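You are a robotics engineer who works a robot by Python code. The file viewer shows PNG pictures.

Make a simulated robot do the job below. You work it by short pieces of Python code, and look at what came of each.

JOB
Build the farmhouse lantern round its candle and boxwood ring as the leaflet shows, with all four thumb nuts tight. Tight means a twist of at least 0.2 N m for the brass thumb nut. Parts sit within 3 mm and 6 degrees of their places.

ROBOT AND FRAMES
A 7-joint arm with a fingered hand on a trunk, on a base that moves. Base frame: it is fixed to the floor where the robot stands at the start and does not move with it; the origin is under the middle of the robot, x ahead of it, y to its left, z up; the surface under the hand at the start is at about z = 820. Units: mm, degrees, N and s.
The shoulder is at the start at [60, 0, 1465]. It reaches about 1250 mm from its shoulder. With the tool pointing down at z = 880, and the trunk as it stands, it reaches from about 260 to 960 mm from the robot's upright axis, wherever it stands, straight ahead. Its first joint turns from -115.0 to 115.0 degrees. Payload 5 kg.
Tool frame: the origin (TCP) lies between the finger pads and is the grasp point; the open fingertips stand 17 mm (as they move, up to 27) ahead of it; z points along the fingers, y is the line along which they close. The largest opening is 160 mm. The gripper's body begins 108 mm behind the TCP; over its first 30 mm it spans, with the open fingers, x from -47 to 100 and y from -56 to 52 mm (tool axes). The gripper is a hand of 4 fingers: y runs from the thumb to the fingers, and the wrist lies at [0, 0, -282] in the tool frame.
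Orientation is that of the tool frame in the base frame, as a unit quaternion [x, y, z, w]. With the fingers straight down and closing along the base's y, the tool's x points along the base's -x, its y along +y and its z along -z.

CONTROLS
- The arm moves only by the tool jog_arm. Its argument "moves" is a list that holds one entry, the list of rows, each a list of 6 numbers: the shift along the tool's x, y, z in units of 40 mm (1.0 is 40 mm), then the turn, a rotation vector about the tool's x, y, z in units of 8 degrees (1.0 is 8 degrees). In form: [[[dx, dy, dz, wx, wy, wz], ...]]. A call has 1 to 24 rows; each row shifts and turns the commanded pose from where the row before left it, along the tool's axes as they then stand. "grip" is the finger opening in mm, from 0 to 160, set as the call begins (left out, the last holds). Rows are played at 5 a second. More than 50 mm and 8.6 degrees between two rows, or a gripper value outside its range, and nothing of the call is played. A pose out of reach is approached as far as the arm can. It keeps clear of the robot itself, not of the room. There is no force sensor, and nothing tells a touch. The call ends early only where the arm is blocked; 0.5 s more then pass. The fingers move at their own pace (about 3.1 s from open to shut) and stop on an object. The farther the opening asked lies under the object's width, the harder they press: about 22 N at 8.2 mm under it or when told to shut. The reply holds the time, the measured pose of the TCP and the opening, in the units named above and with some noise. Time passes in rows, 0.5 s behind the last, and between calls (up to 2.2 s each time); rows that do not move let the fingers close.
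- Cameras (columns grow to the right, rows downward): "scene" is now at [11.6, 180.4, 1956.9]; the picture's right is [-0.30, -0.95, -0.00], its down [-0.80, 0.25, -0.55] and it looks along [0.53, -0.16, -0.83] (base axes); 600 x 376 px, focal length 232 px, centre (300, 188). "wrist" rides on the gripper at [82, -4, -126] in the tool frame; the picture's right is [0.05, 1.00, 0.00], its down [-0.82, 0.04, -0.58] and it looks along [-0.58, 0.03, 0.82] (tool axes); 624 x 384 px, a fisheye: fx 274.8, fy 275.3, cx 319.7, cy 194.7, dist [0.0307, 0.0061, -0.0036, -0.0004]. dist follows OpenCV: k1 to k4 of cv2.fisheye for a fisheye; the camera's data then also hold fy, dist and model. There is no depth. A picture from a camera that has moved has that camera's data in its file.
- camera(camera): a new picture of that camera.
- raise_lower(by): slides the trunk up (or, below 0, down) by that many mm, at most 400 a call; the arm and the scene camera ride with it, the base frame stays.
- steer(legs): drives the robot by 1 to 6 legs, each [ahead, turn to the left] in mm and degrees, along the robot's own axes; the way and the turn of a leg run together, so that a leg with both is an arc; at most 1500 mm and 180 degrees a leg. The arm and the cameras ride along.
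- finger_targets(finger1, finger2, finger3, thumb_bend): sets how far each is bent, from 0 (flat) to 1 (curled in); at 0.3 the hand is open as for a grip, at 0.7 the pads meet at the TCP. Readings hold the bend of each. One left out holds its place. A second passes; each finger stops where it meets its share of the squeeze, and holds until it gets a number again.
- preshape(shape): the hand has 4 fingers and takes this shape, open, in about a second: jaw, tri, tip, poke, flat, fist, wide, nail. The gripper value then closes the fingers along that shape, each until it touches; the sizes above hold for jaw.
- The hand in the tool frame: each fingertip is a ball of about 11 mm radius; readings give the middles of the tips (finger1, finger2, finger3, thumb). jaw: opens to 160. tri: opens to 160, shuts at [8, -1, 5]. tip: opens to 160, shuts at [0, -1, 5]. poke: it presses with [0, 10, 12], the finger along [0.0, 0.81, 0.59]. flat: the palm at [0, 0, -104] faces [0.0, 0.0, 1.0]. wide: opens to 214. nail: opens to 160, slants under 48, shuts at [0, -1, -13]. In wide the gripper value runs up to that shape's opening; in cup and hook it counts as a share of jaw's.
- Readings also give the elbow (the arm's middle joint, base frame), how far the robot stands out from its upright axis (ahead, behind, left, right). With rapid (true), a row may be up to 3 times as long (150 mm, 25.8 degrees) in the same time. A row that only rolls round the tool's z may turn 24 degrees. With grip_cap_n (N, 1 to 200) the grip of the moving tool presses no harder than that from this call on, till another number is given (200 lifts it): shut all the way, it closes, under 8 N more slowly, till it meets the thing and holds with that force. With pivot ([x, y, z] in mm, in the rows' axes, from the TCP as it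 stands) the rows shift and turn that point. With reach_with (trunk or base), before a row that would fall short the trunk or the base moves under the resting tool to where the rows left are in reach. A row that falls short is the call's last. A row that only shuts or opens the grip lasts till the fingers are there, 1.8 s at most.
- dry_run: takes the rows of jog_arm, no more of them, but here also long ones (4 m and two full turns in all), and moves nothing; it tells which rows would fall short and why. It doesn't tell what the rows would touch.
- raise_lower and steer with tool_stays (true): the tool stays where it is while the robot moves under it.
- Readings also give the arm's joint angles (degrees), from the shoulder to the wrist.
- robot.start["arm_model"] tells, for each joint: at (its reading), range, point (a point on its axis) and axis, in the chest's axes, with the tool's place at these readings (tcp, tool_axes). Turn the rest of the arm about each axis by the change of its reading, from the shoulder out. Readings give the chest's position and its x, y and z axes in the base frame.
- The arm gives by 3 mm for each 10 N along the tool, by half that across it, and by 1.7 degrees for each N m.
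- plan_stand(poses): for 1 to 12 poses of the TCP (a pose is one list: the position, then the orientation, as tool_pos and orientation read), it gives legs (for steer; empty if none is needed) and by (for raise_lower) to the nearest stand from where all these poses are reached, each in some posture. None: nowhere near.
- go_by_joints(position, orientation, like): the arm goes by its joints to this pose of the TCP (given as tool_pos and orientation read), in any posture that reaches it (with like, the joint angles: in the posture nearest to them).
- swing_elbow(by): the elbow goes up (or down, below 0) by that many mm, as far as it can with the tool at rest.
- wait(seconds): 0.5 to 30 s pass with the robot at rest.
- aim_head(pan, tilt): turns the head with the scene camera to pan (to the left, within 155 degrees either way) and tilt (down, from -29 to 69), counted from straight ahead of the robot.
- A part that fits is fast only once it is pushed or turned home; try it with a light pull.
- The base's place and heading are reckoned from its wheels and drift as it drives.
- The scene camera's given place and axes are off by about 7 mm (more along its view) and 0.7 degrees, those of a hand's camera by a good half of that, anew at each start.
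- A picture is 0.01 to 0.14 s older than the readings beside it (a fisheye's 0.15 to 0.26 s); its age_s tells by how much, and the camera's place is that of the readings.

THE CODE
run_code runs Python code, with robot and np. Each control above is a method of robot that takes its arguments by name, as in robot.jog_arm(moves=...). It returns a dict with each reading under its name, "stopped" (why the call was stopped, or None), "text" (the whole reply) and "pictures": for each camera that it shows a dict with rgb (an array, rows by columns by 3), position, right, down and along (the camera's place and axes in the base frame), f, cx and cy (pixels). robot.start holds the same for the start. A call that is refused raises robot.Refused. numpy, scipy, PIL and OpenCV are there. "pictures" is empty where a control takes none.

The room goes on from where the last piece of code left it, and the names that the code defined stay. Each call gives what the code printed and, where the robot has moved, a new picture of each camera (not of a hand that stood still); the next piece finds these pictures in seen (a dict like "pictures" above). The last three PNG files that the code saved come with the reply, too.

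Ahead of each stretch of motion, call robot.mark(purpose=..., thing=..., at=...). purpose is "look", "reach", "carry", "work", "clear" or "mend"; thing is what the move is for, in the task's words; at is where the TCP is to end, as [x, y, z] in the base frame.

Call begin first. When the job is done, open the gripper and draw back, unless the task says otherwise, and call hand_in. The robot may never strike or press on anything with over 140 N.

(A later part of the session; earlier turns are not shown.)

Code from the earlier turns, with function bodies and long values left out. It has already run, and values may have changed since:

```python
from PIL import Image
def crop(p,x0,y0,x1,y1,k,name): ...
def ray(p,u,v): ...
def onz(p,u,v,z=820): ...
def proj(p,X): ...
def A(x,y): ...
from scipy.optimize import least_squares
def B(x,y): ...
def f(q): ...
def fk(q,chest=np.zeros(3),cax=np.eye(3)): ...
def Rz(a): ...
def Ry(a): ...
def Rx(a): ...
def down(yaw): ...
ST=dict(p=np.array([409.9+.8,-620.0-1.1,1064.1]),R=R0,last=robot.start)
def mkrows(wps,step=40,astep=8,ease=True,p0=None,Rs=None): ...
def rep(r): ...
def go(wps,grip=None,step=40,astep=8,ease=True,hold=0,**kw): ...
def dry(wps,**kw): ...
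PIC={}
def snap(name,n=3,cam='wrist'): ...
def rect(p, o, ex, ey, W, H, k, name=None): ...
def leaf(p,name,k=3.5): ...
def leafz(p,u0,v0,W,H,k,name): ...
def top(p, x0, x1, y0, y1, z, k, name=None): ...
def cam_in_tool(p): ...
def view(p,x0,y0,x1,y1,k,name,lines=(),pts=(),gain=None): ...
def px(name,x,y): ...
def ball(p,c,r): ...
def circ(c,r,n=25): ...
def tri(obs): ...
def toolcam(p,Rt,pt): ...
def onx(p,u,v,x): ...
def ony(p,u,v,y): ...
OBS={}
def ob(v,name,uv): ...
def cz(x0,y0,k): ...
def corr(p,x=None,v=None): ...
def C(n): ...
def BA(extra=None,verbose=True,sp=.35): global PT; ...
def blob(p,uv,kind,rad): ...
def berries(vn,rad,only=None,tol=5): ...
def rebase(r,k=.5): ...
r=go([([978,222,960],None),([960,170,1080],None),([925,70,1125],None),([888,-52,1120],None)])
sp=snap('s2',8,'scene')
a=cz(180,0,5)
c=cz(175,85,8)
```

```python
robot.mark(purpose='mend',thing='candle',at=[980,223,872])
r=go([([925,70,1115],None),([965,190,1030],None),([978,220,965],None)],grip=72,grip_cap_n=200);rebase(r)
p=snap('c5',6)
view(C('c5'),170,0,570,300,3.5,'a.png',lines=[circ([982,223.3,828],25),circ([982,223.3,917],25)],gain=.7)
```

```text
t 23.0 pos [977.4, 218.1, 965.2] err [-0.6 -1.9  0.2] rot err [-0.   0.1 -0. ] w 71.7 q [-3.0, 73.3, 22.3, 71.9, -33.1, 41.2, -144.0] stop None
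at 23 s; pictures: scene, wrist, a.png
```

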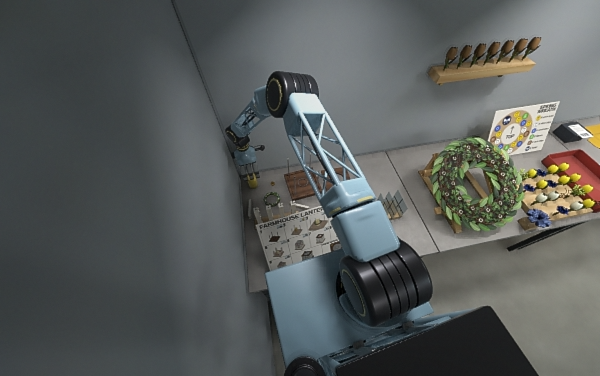

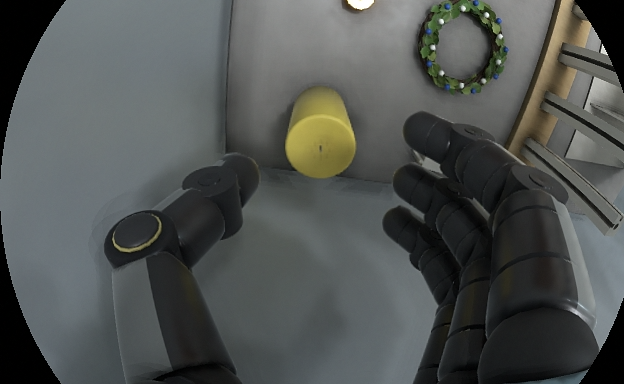

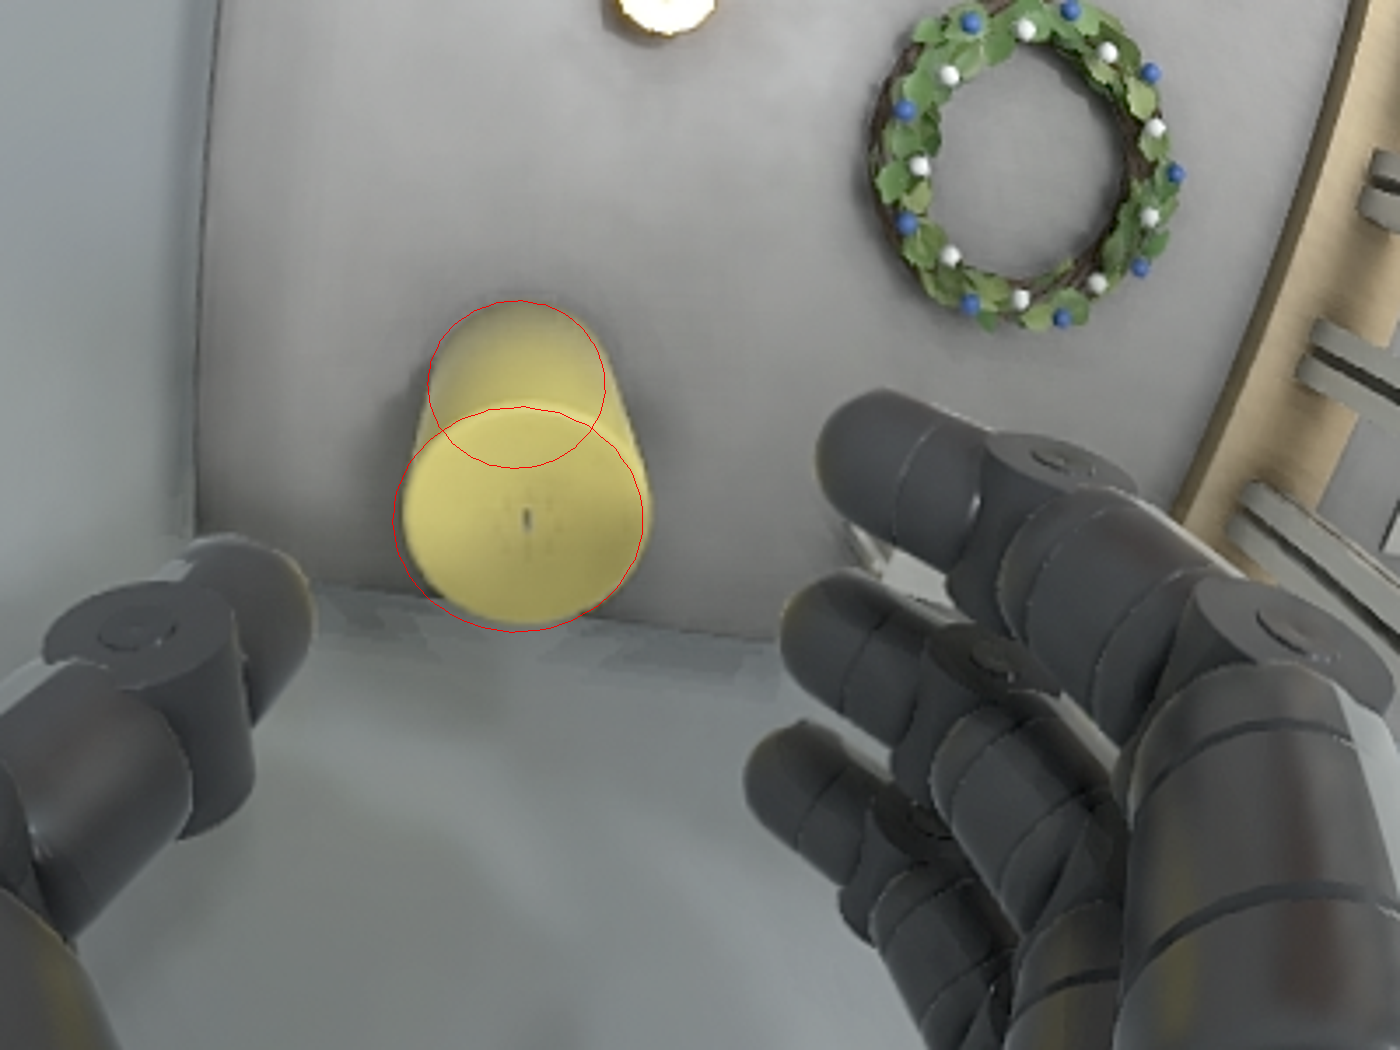

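```python
berries('c5',5,tol=5)
r=go([([978.5,222.3,935],None),([978.5,222.3,872],None)]);rebase(r)
r=robot.jog_arm(moves=[[[0]*6]],grip=0);rep(r);print(r['fingertips'],r['bend'])
r=robot.jog_arm(moves=[[[0]*6]*2]);rep(r);print(r['fingertips'],r['bend'])
p=snap('c6',4)
r=go([(ST['p']+[0,0,24],None)],step=8);print(r['fingertips'],r['bend'])
p=snap('c7',4)
Image.fromarray(np.hstack([PIC['c6']['rgb'][30:330,150:500],PIC['c7']['rgb'][30:330,150:500]])).resize((1540,660),Image.BICUBIC).save('a.png')
```

```text
t 24.4 pos [978.8, 223.1, 871.4] err [ 0.3  0.8 -0.6] rot err [-0.  0. -0.] w 71.7 q [-5.3, 82.6, 20.2, 63.9, -32.7, 39.0, -145.3] stop None
t 26.1 pos [978.8, 223.0, 871.7] err [0.1 0.3 0. ] rot err [-0.  0. -0.] w 42.0 q [-5.3, 82.5, 20.2, 64.0, -32.7, 39.0, -145.3] stop None
[[29.4, 24.8, 5.9], [-0.1, 34.0, 6.5], [-30.2, 24.8, 6.4], [0.1, -38.0, 3.9]] [0.63, 0.58, 0.63, 0.58]
t 27.1 pos [978.8, 223.0, 871.9] err [0.1 0.3 0.2] rot err [-0.1 -0.1 -0. ] w 32.8 q [-5.3, 82.5, 20.2, 64.0, -32.7, 38.9, -145.2] stop None
[[29.9, 12.6, 7.2], [-0.1, 34.0, 6.5], [-30.6, 12.0, 6.2], [0.1, -38.9, 4.0]] [0.69, 0.58, 0.68, 0.57]
t 28.3 pos [979.4, 222.4, 896.3] err [ 0.8 -0.3  0.6] rot err [-0.1 -0.1  0.2] w 31.2 q [-4.8, 79.9, 20.5, 66.4, -32.7, 39.2, -145.0] stop None
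[[29.2, 11.6, 5.8], [-0.5, 31.1, 5.9], [-30.3, 9.3, 6.0], [0.0, -35.7, 3.9]] [0.7, 0.6, 0.7, 0.58]
at 28 s; pictures: scene, wrist, a.png
```

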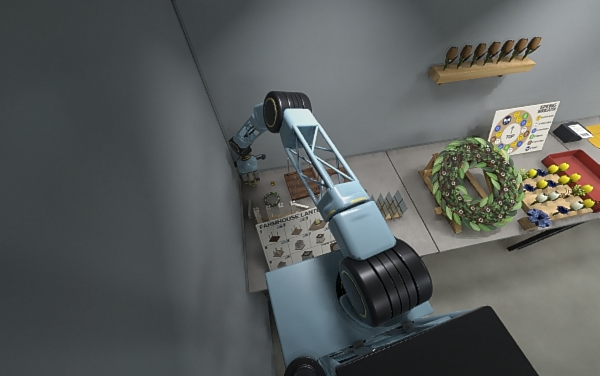

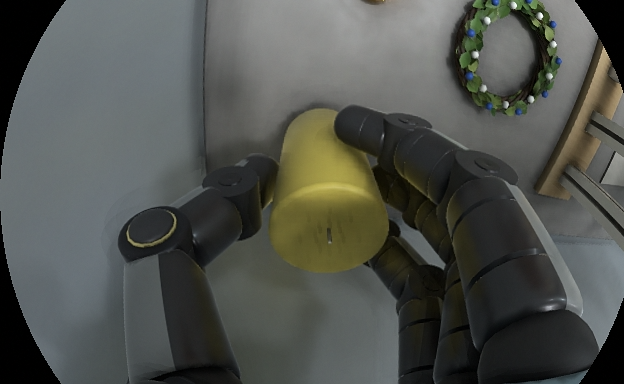

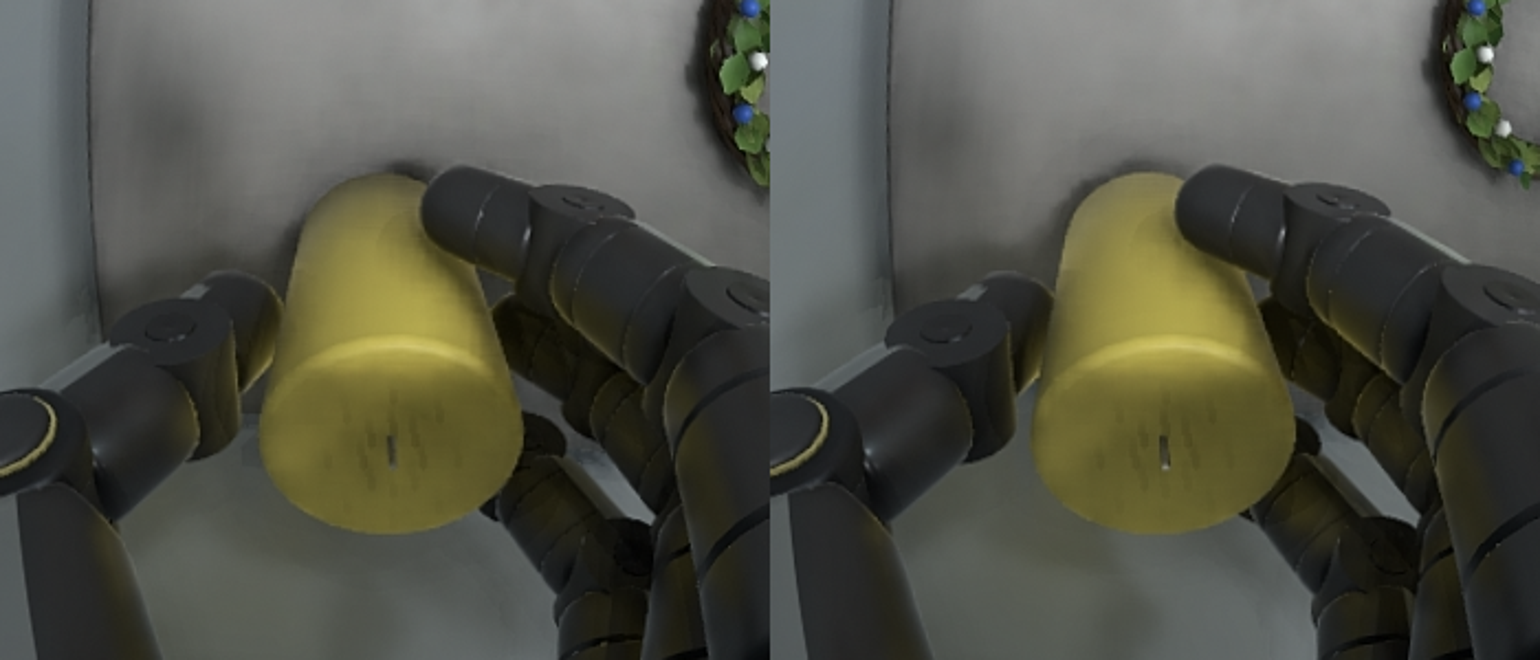

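```python
robot.mark(purpose='carry',thing='candle',at=[888,-53,894])
r=go([([975,215,990],None),([950,130,1090],None),([915,30,1110],None),([888,-52,1095],None),([887.7,-52.5,1040],None),([887.7,-52.5,930],None)]);rebase(r)
p=snap('c8',8);print(r['fingertips'])
view(C('c8'),200,10,440,290,5,'a.png',lines=[circ(PT['cup'],27.7)],gain=.7)
```

```text
t 32.2 pos [889.2, -50.4, 929.9] err [ 1.5  2.1 -0.1] rot err [-0.  0. -0.] w 31.1 q [16.5, 68.0, 16.4, 92.2, -37.1, 25.6, -155.7] stop None
[[29.2, 11.6, 5.8], [-0.5, 31.1, 5.9], [-30.3, 9.3, 6.0], [0.0, -35.7, 3.9]]
at 32 s; pictures: scene, wrist, a.png
```

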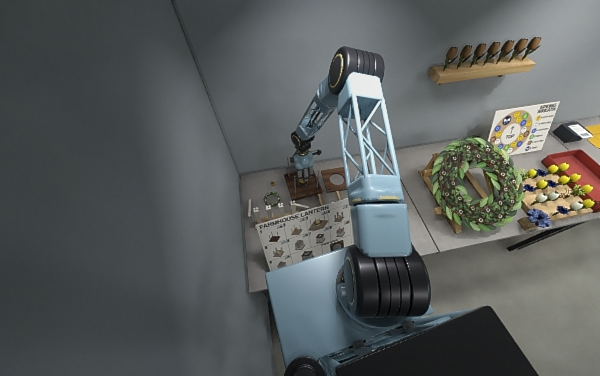

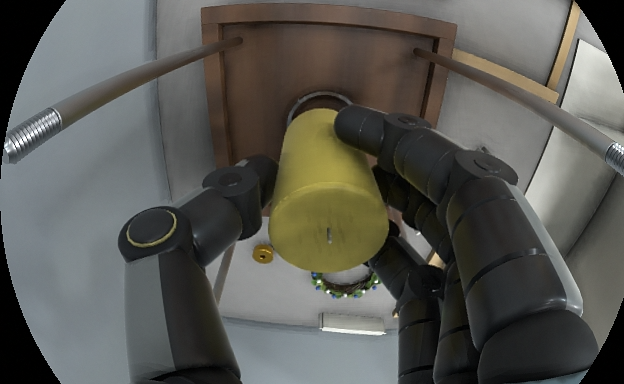

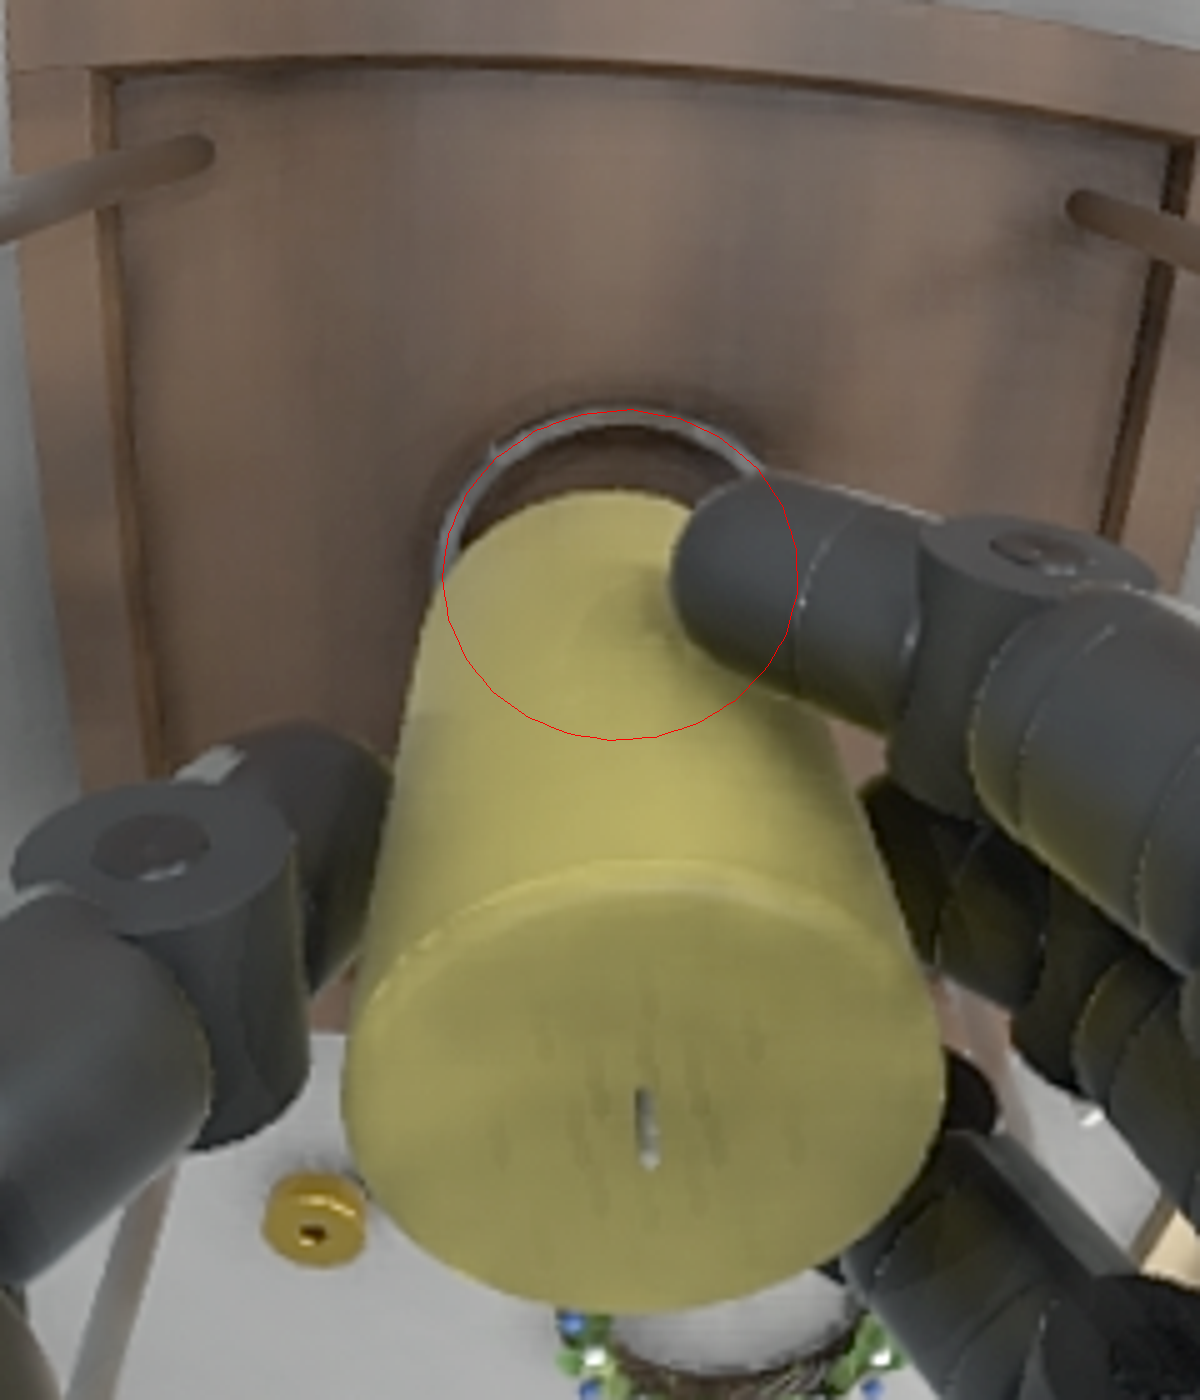

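```python
a=cz(200,10,5)
for n,q in dict(FRbase=(198,153),NRbase=(1084,208),nut1=(313,1233)).items(): ob('c8',n,a(*q))
BA(verbose=False)
for n in('FRbase','NRbase','FLbase','NLbase','cup','nut1','NLtip'):print(n,PT[n])
def dcurve(p,curve,uvs):
    P=proj(p,curve);out=[]
    A_=P[:-1];D=P[1:]-P[:-1];L2=(D**2).sum(1)+1e-12
    for uv in uvs:
        t=np.clip(((uv-A_)*D).sum(1)/L2,0,1);E=uv-(A_+t[:,None]*D);i=np.argmin((E**2).sum(1))
        out.append(np.linalg.norm(E[i])*np.sign(D[i,0]*E[i,1]-D[i,1]*E[i,0]))
    return np.array(out)
p=C('c8')
bot=np.array([a(*q) for q in [(460,555),(500,520),(550,497),(600,490),(650,494),(685,508)]])
tp=np.array([a(*q) for q in [(342,1090),(365,1185),(450,1262),(550,1302),(640,1312),(760,1292),(860,1232),(925,1150),(945,1080)]])
cupm=np.array([a(*q) for q in [(445,560),(468,503),(510,457),(560,426),(620,413),(680,422),(735,452)]])
def f(x):
    return np.r_[dcurve(p,circ([x[0],x[1],x[2]],25,90),bot),dcurve(p,circ([x[0]+x[3],x[1]+x[4],x[2]+x[5]],24.8,90),tp),x[3]/1.,x[4]/1.,(x[5]-89)/3]
r=least_squares(f,[891,-51,886,0,0,89]);print('candle',r.x,r.fun)
r2=least_squares(lambda x:dcurve(p,circ([x[0],x[1],PT['cup'][2]],27.7,90),cupm),[890,-53]);print('cup',r2.x,r2.fun)
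print(ST['p'],ST['last']['tool_pos'])
```

```text
cal [-5.1, 2.01, 2.63, -0.11, 0.26, 0.24] sd [1.07, 2.35, 3.28, 0.15, 0.13, 0.17] rms 0.49362476201743155
FRbase [ 952.9 -117.7  854. ]
NRbase [ 825.8 -116.6  851.4]
FLbase [954.   10.7 852.4]
NLbase [826.5  10.5 849.1]
cup [890.1 -52.9 855.5]
nut1 [952.3 113.4 840.3]
NLtip [ 826.5   11.  1027.7]
candle [892.5 -52.3 884.5  -1.3  -0.3  88.4] [ 0.4  0.3  0.2 -0.1 -0.1 -0.7 -0.3  0.2 -0.4 -0.1  0.3  0.5 -0.5 -0.3  0.7 -1.3 -0.3 -0.2]
cup [889.5 -52.1] [ 0.3 -0.2 -0.5  0.1  0.4  0.2 -0.3]
[888.5 -51.5 930. ] [889.2, -50.4, 929.9]
at 32 s; pictures: none, as the robot has not moved
```

```python
p0=ST['p'].copy()
r=go([(p0+[-2.8,0.1,-18],None),(p0+[-2.8,0.1,-34],None)],step=9)
p=snap('c9',6);print(r['fingertips'])
view(C('c9'),200,10,440,290,5,'a.png',gain=.7)
```

```text
t 33.6 pos [886.2, -52.9, 896.7] err [ 0.5 -1.5  0.8] rot err [-0.  0. -0.] w 31.1 q [15.8, 71.2, 15.4, 90.6, -38.1, 23.9, -155.1] stop None
[[29.2, 11.6, 5.8], [-0.5, 31.1, 5.9], [-30.3, 9.3, 6.0], [0.0, -35.7, 3.9]]
at 34 s; pictures: scene, wrist, a.png
```

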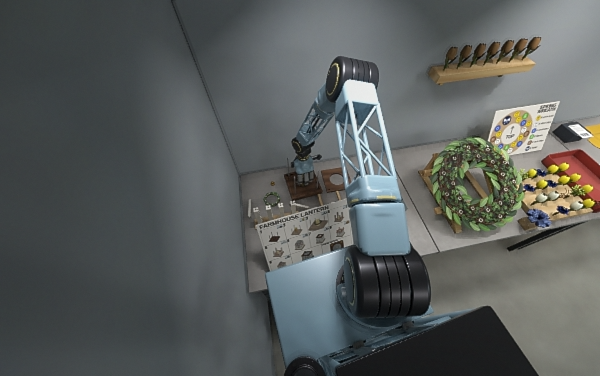

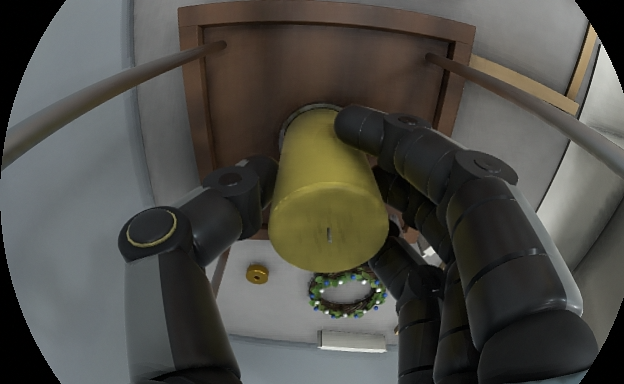

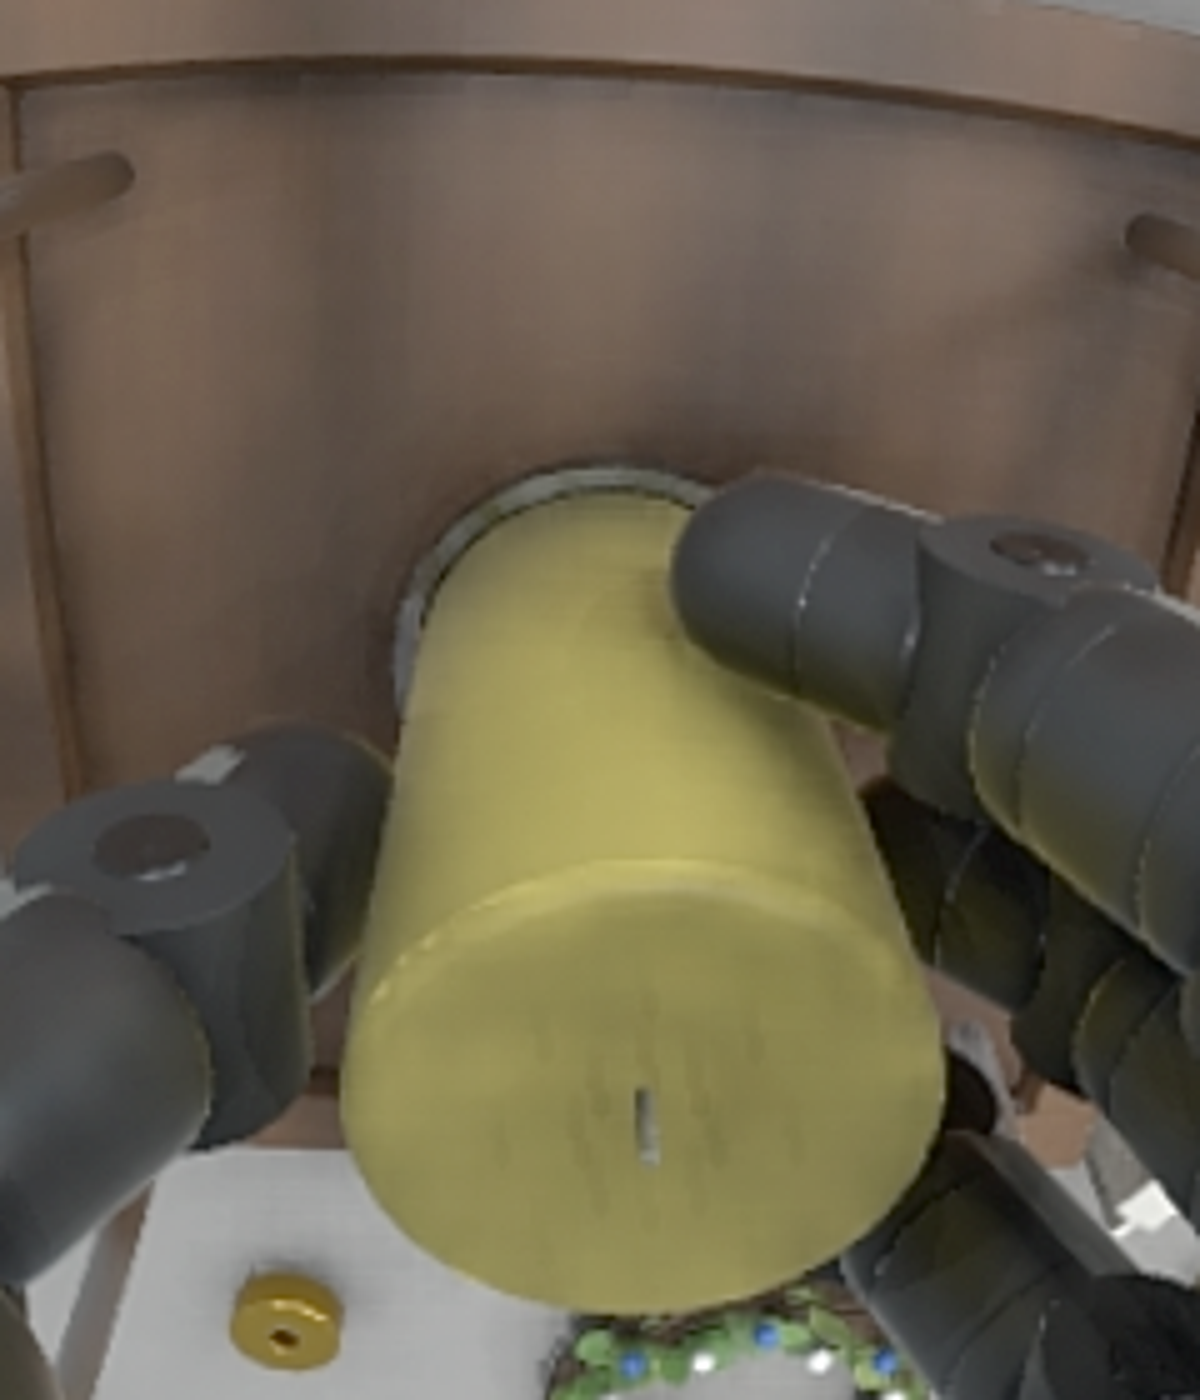

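```python
rebase(ST['last'],.3)
r=go([(ST['p']+[0,0,-2.5],None)]);print(r['fingertips'])
p=snap('c10',4)
robot.mark(purpose='clear',thing='candle',at=[887,-52,1070])
r=robot.jog_arm(moves=[[[0]*6]],grip=75);rep(r);print(r['fingertips'])
p=snap('c11',6)
view(C('c11'),200,10,440,290,4,'b.png',gain=.7)
ringc=np.mean([PT[k+str(i)] for i in range(9) for k in 'wb'],0);print(ringc)
r=go([([887,-52,1062],None)])
robot.mark(purpose='reach',thing='boxwood ring',at=[846,143,845])
r=go([([880,-20,1075],None),([855,100,1065],None),([846,143,1000],None),([846,143,890],None)],grip=112);rebase(r)
p=snap('r1',6)
view(C('r1'),150,0,500,280,4,'a.png',lines=[circ([ringc[0],ringc[1],835],47)],gain=.7)
```

```text
t 34.3 pos [886.4, -54.1, 895.5] err [ 0.6 -2.3  1.8] rot err [-0.1  0.1  0.2] w 31.2 q [15.9, 71.4, 15.5, 90.2, -38.1, 24.2, -155.2] stop None
[[29.2, 11.6, 5.8], [-0.5, 31.1, 5.9], [-30.3, 9.3, 6.0], [0.0, -35.7, 3.9]]
t 36.3 pos [885.2, -53.4, 892.7] err [-0.6 -1.6 -1. ] rot err [-0.1 -0.1  0.2] w 80.4 q [15.8, 71.5, 15.3, 90.3, -38.2, 23.7, -155.0] stop None
[[30.5, 48.1, 6.3], [-0.6, 49.6, 5.8], [-29.7, 48.2, 6.6], [-0.5, -55.1, 4.3]]
[848.2 143.3 845.4]
t 38.0 pos [886.7, -54.5, 1061.2] err [-0.3 -2.5 -0.8] rot err [-0.1 -0.1  0.2] w 75.3 q [20.3, 55.6, 21.5, 99.0, -34.2, 32.3, -157.8] stop None
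t 40.7 pos [847.7, 142.1, 890.3] err [ 1.7 -0.9  0.3] rot err [-0.   0.   0.2] w 111.1 q [-2.7, 70.3, 12.7, 94.4, -37.1, 19.8, -137.5] stop None
at 41 s; pictures: scene, wrist, b.png, a.png
```

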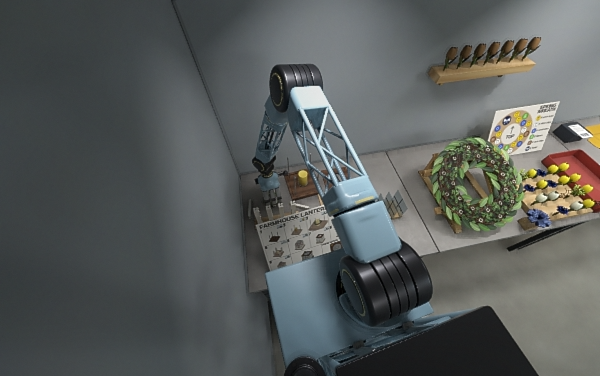

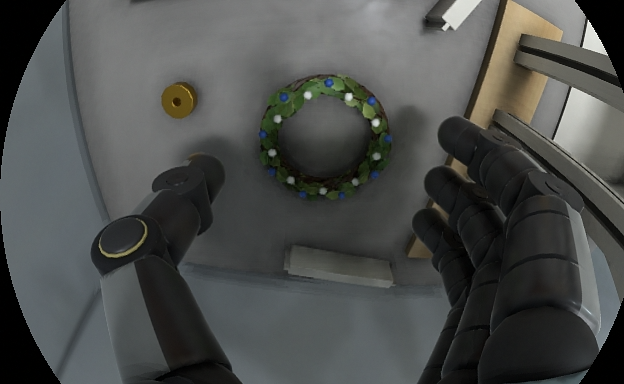

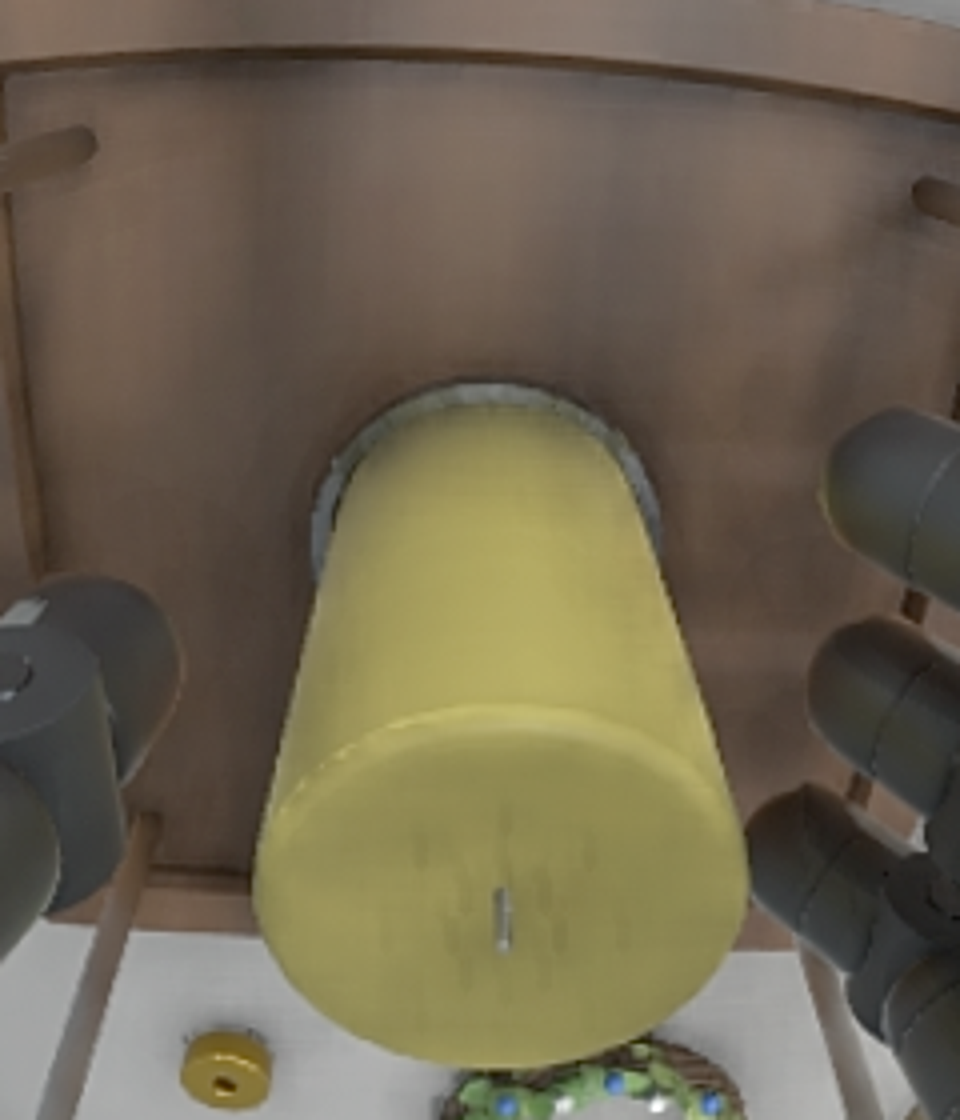

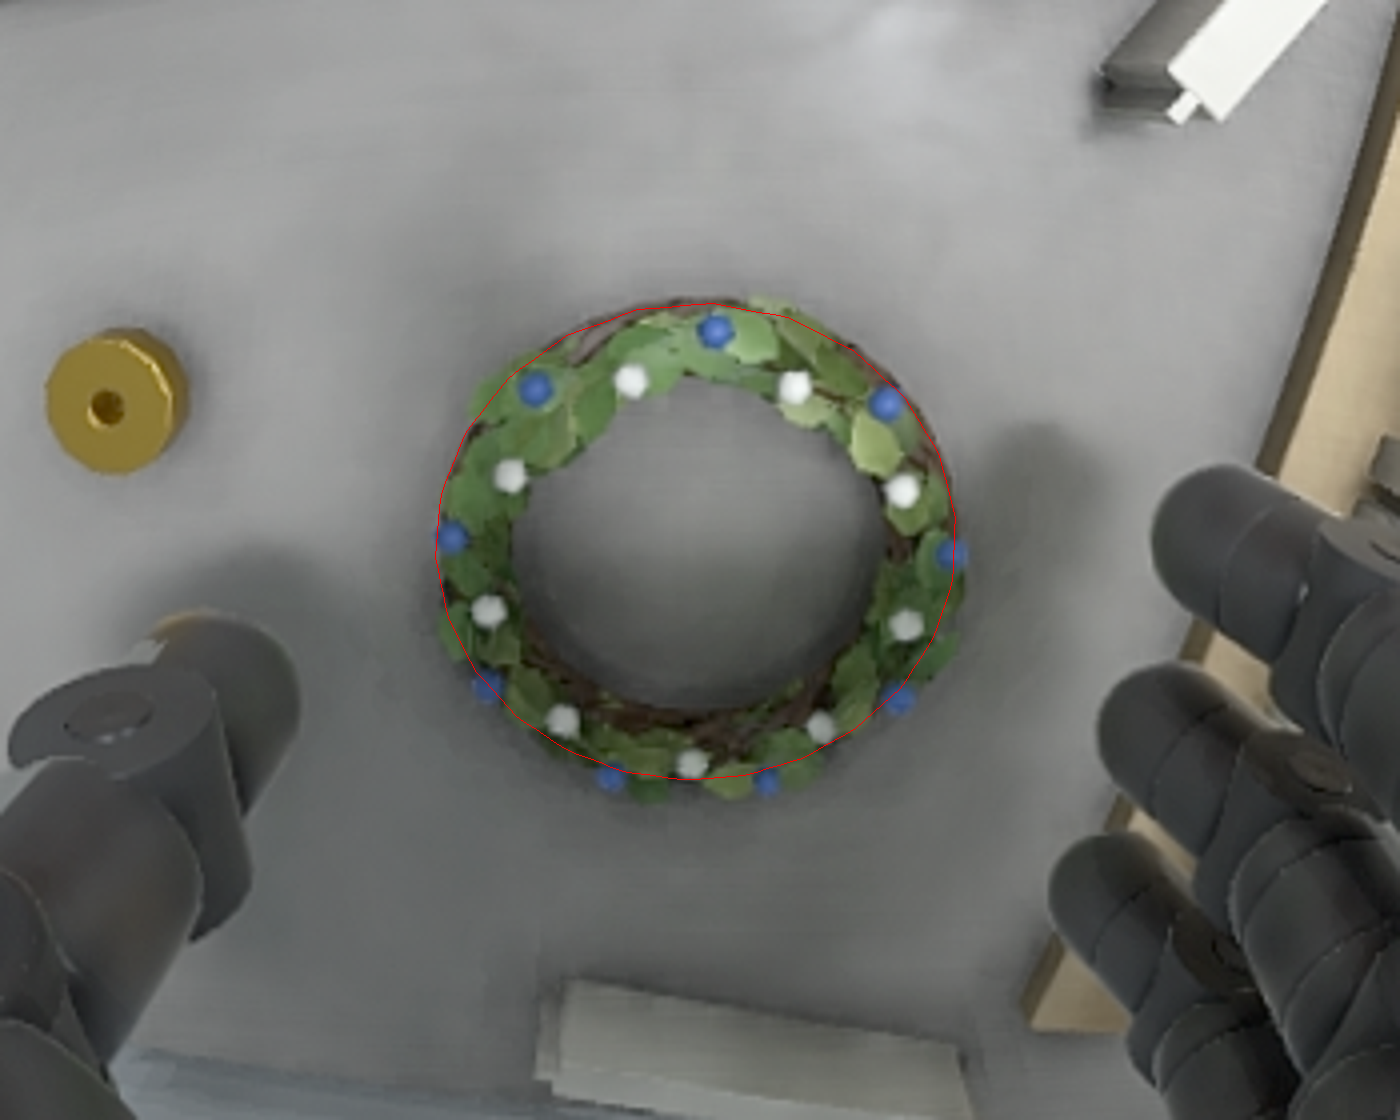

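```python
berries('r1',7,tol=5);ob('r1','nut1',px('a.png',107,407));ob('r1','rA',px('a.png',1177,120));ob('c11','nut1',px('b.png',224,1083))
BA(verbose=False)
ringc=np.mean([PT[k+str(i)] for i in range(9) for k in 'wb'],0);print(ringc,PT['nut1'],PT['rA'])
r=go([([ringc[0]-1.2,ringc[1],856],None),([ringc[0]-1.2,ringc[1],844],None)],step=18);print(r['fingertips'])
p=snap('r2',6)
view(C('r2'),150,30,500,310,4,'a.png',gain=.7)
```

```text
cal [-5.66, 2.31, 3.22, -0.03, 0.34, 0.19] sd [0.96, 2.37, 3.34, 0.13, 0.12, 0.13] rms 0.5167041918580776
[848.2 143.  844.9] [952.4 113.4 839.3] [784.9  58.4 853.9]
t 42.1 pos [846.6, 143.6, 843.1] err [-0.4  0.6 -0.9] rot err [-0.1  0.1  0.1] w 111.1 q [-3.6, 75.3, 11.7, 90.6, -38.0, 18.4, -136.8] stop None
[[30.0, 66.5, 6.4], [-0.1, 65.4, 7.1], [-30.1, 66.1, 6.3], [0.0, -68.2, 3.8]]
at 42 s; pictures: scene, wrist, a.png
```

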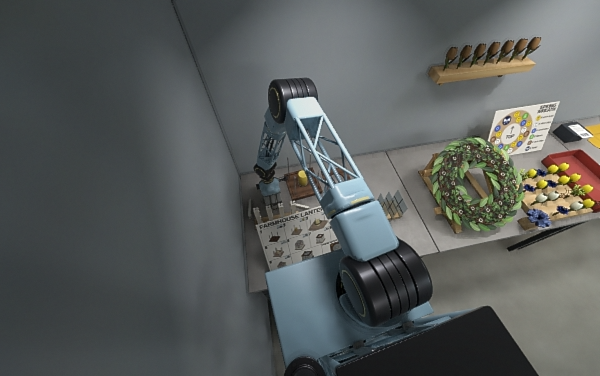

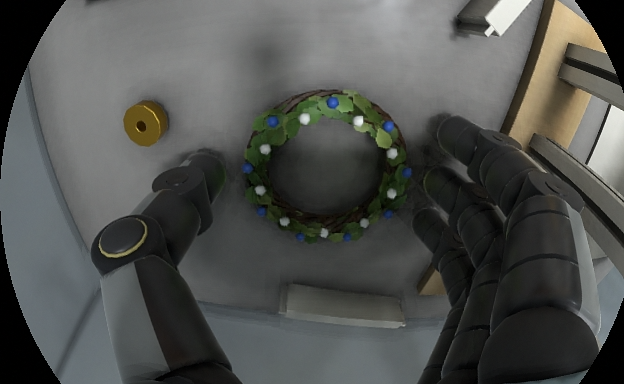

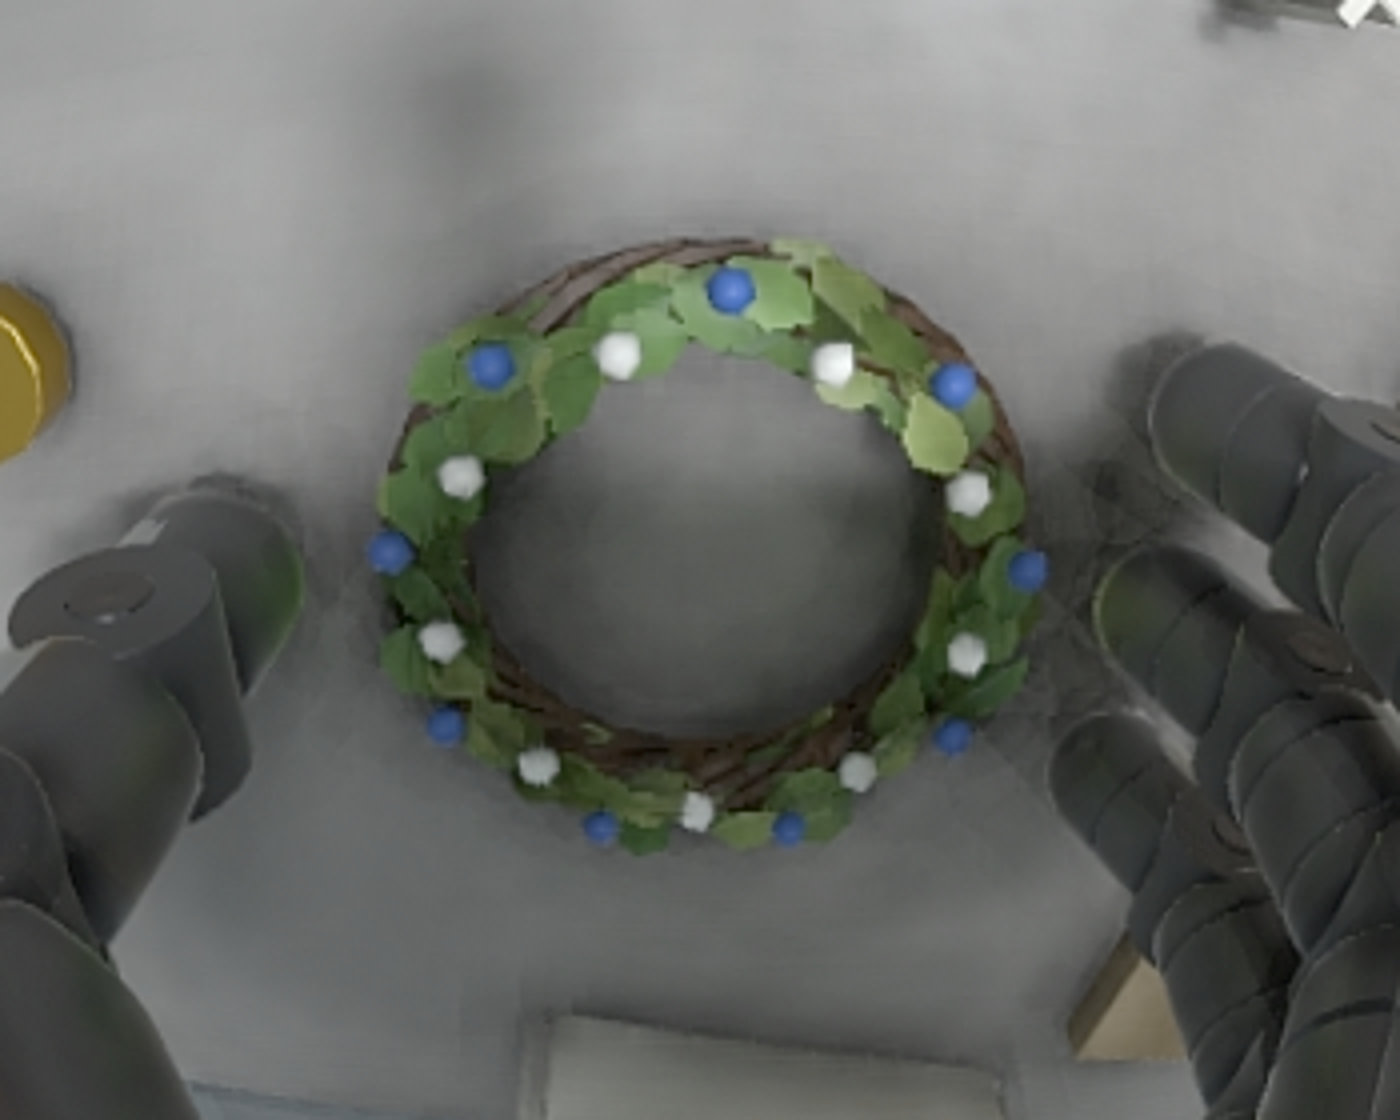

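```python
rebase(ST['last'],.5);berries('r2',8,tol=6)
r=go([(ST['p']+[0,0,-4],None)]);print(r['fingertips'],r['bend'])
p=snap('r3',6)
view(C('r3'),150,30,500,310,4,'a.png',gain=.7)
```

```text
t 42.6 pos [847.0, 143.2, 839.6] err [ 0.2 -0.1  0.1] rot err [-0.  0.  0.] w 111.1 q [-3.6, 75.7, 11.7, 90.2, -38.1, 18.3, -136.7] stop None
[[30.0, 66.5, 6.4], [-0.1, 65.4, 7.1], [-30.1, 66.1, 6.3], [0.0, -68.2, 3.8]] [0.42, 0.42, 0.42, 0.42]
at 43 s; pictures: scene, wrist, a.png
```

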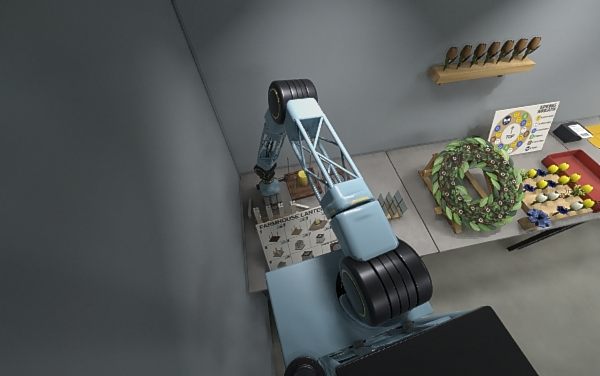

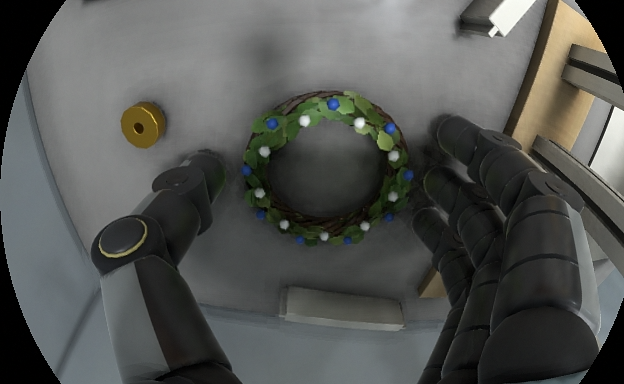

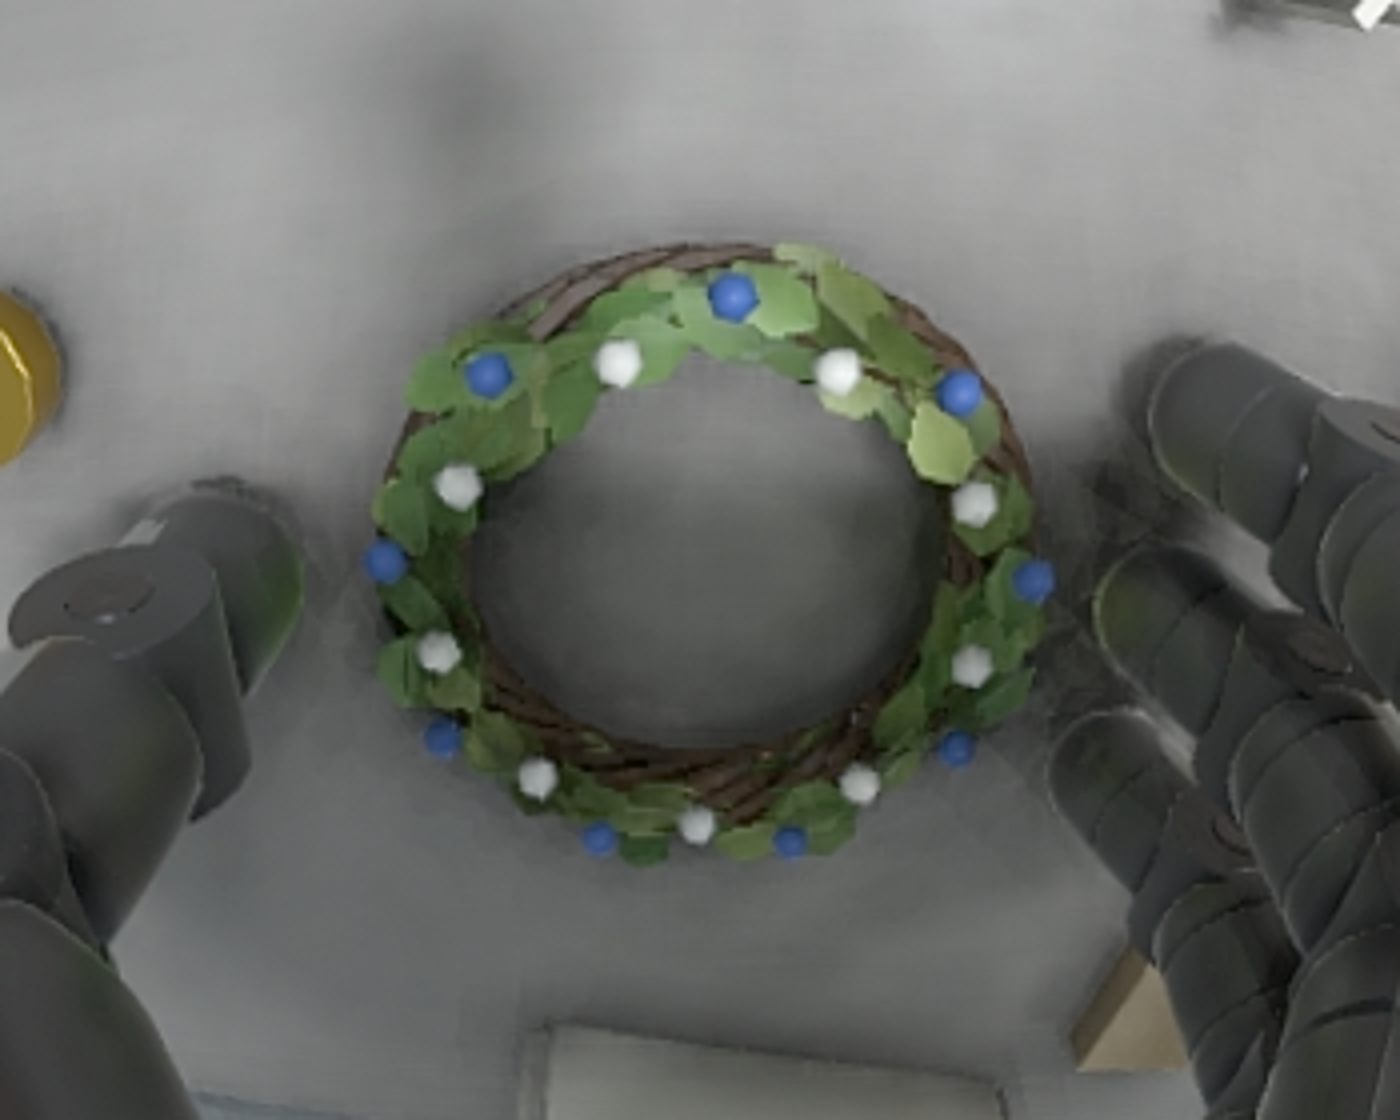

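```python
berries('r3',8,tol=6)
r=go([(ST['p']+[0,0,-3.5],None)]);print(r['fingertips'],r['bend'])
p=snap('r4',6);berries('r4',8,tol=6)
for v in('r2','r3','r4'):
    ns=[n for n in OBS if v in OBS[n]]
    rr=least_squares(lambda x:(proj(corr(PIC[v],None,np.r_[x,0,0,0]),[PT[n] for n in ns])-np.array([OBS[n][v] for n in ns])).ravel(),np.zeros(3))
    print(v,len(ns),PIC[v]['position']+rr.x,PIC[v]['cp'])
```

```text
t 43.3 pos [845.2, 143.6, 838.5] err [-1.6  0.3  2.5] rot err [0.1 0.  0. ] w 110.7 q [-3.6, 75.9, 11.9, 90.0, -38.1, 18.6, -136.9] stop None
[[30.0, 66.5, 6.4], [0.5, 66.4, 6.1], [-30.1, 66.1, 6.3], [0.0, -68.2, 3.8]] [0.42, 0.42, 0.42, 0.42]
r2 18 [852.1  60.6 968.7] [847. 143. 844.]
r3 18 [852.1  60.7 966. ] [846.8 143.3 839.5]
r4 18 [852.9  61.2 963.9] [846.8 143.3 836. ]
at 43 s; pictures: scene, wrist
```

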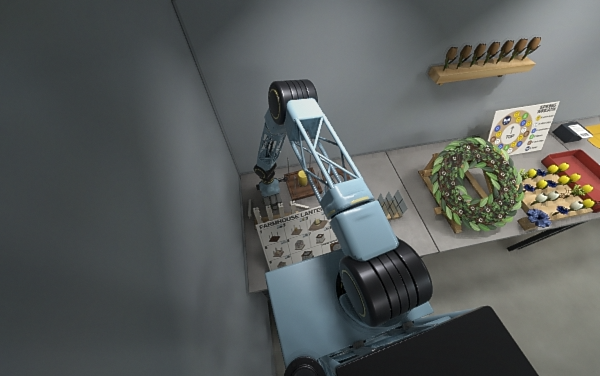

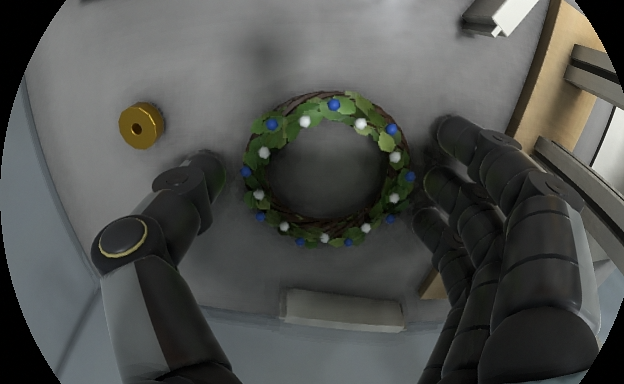

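```python
def extra(P,x):
    return [(-.576*x[1]+.8176*x[2]-7)/.3]
BA(extra,verbose=False)
for n in('FRbase','NRbase','FLbase','NLbase','cup','nut1','NLtip','P1','P2','st1','rA'):print(n,PT[n])
robot.mark(purpose='carry',thing='boxwood ring',at=[889,-53,863])
r=go([(ST['p']+[0,0,2.3],None)],grip=60,grip_cap_n=12,hold=7);print(r['fingertips'],r['bend'])
p=snap('r5',4)
r=go([(ST['p']+[0,0,24],None)],step=8);print(r['fingertips'],r['bend'])
p=snap('r6',6)
Image.fromarray(np.hstack([PIC['r5']['rgb'][30:330,150:500],PIC['r6']['rgb'][30:330,150:500]])).resize((1540,660),Image.BICUBIC).save('a.png')
```

```text
cal [-6.07, -1.1, 7.75, -0.03, 0.38, 0.17] sd [0.87, 0.69, 0.53, 0.11, 0.11, 0.12] rms 0.5033711522520654
FRbase [ 953.5 -117.8  847.5]
NRbase [ 826.2 -117.   845.1]
FLbase [954.3  10.7 845.7]
NLbase [826.7   9.9 842.4]
cup [890.4 -53.1 849. ]
nut1 [952.4 113.4 833.2]
NLtip [ 826.8   10.5 1021.5]
P1 [705.8  56.9 980.5]
P2 [712.2 116.5 980.3]
st1 [673.2  31.3 831. ]
rA [784.8  58.2 847.8]
t 45.1 pos [846.3, 143.0, 837.5] err [-0.5 -0.3 -0.8] rot err [ 0. -0.  0.] w 85.3 q [-3.6, 75.8, 11.8, 90.2, -38.1, 18.5, -136.7] stop None
[[29.6, 46.0, 6.1], [0.0, 55.8, 6.0], [-29.7, 47.6, 5.5], [-0.1, -58.7, 4.6]] [0.52, 0.48, 0.51, 0.47]
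t 46.4 pos [847.0, 142.4, 864.1] err [ 0.2 -0.9  1.8] rot err [-0.1 -0.  -0.1] w 85.2 q [-3.1, 73.1, 12.2, 92.4, -38.2, 18.9, -136.6] stop None
[[30.2, 45.0, 5.8], [0.2, 54.7, 5.9], [-29.7, 47.6, 5.5], [-0.1, -58.7, 4.6]] [0.53, 0.48, 0.51, 0.47]
at 46 s; pictures: scene, wrist, a.png
```

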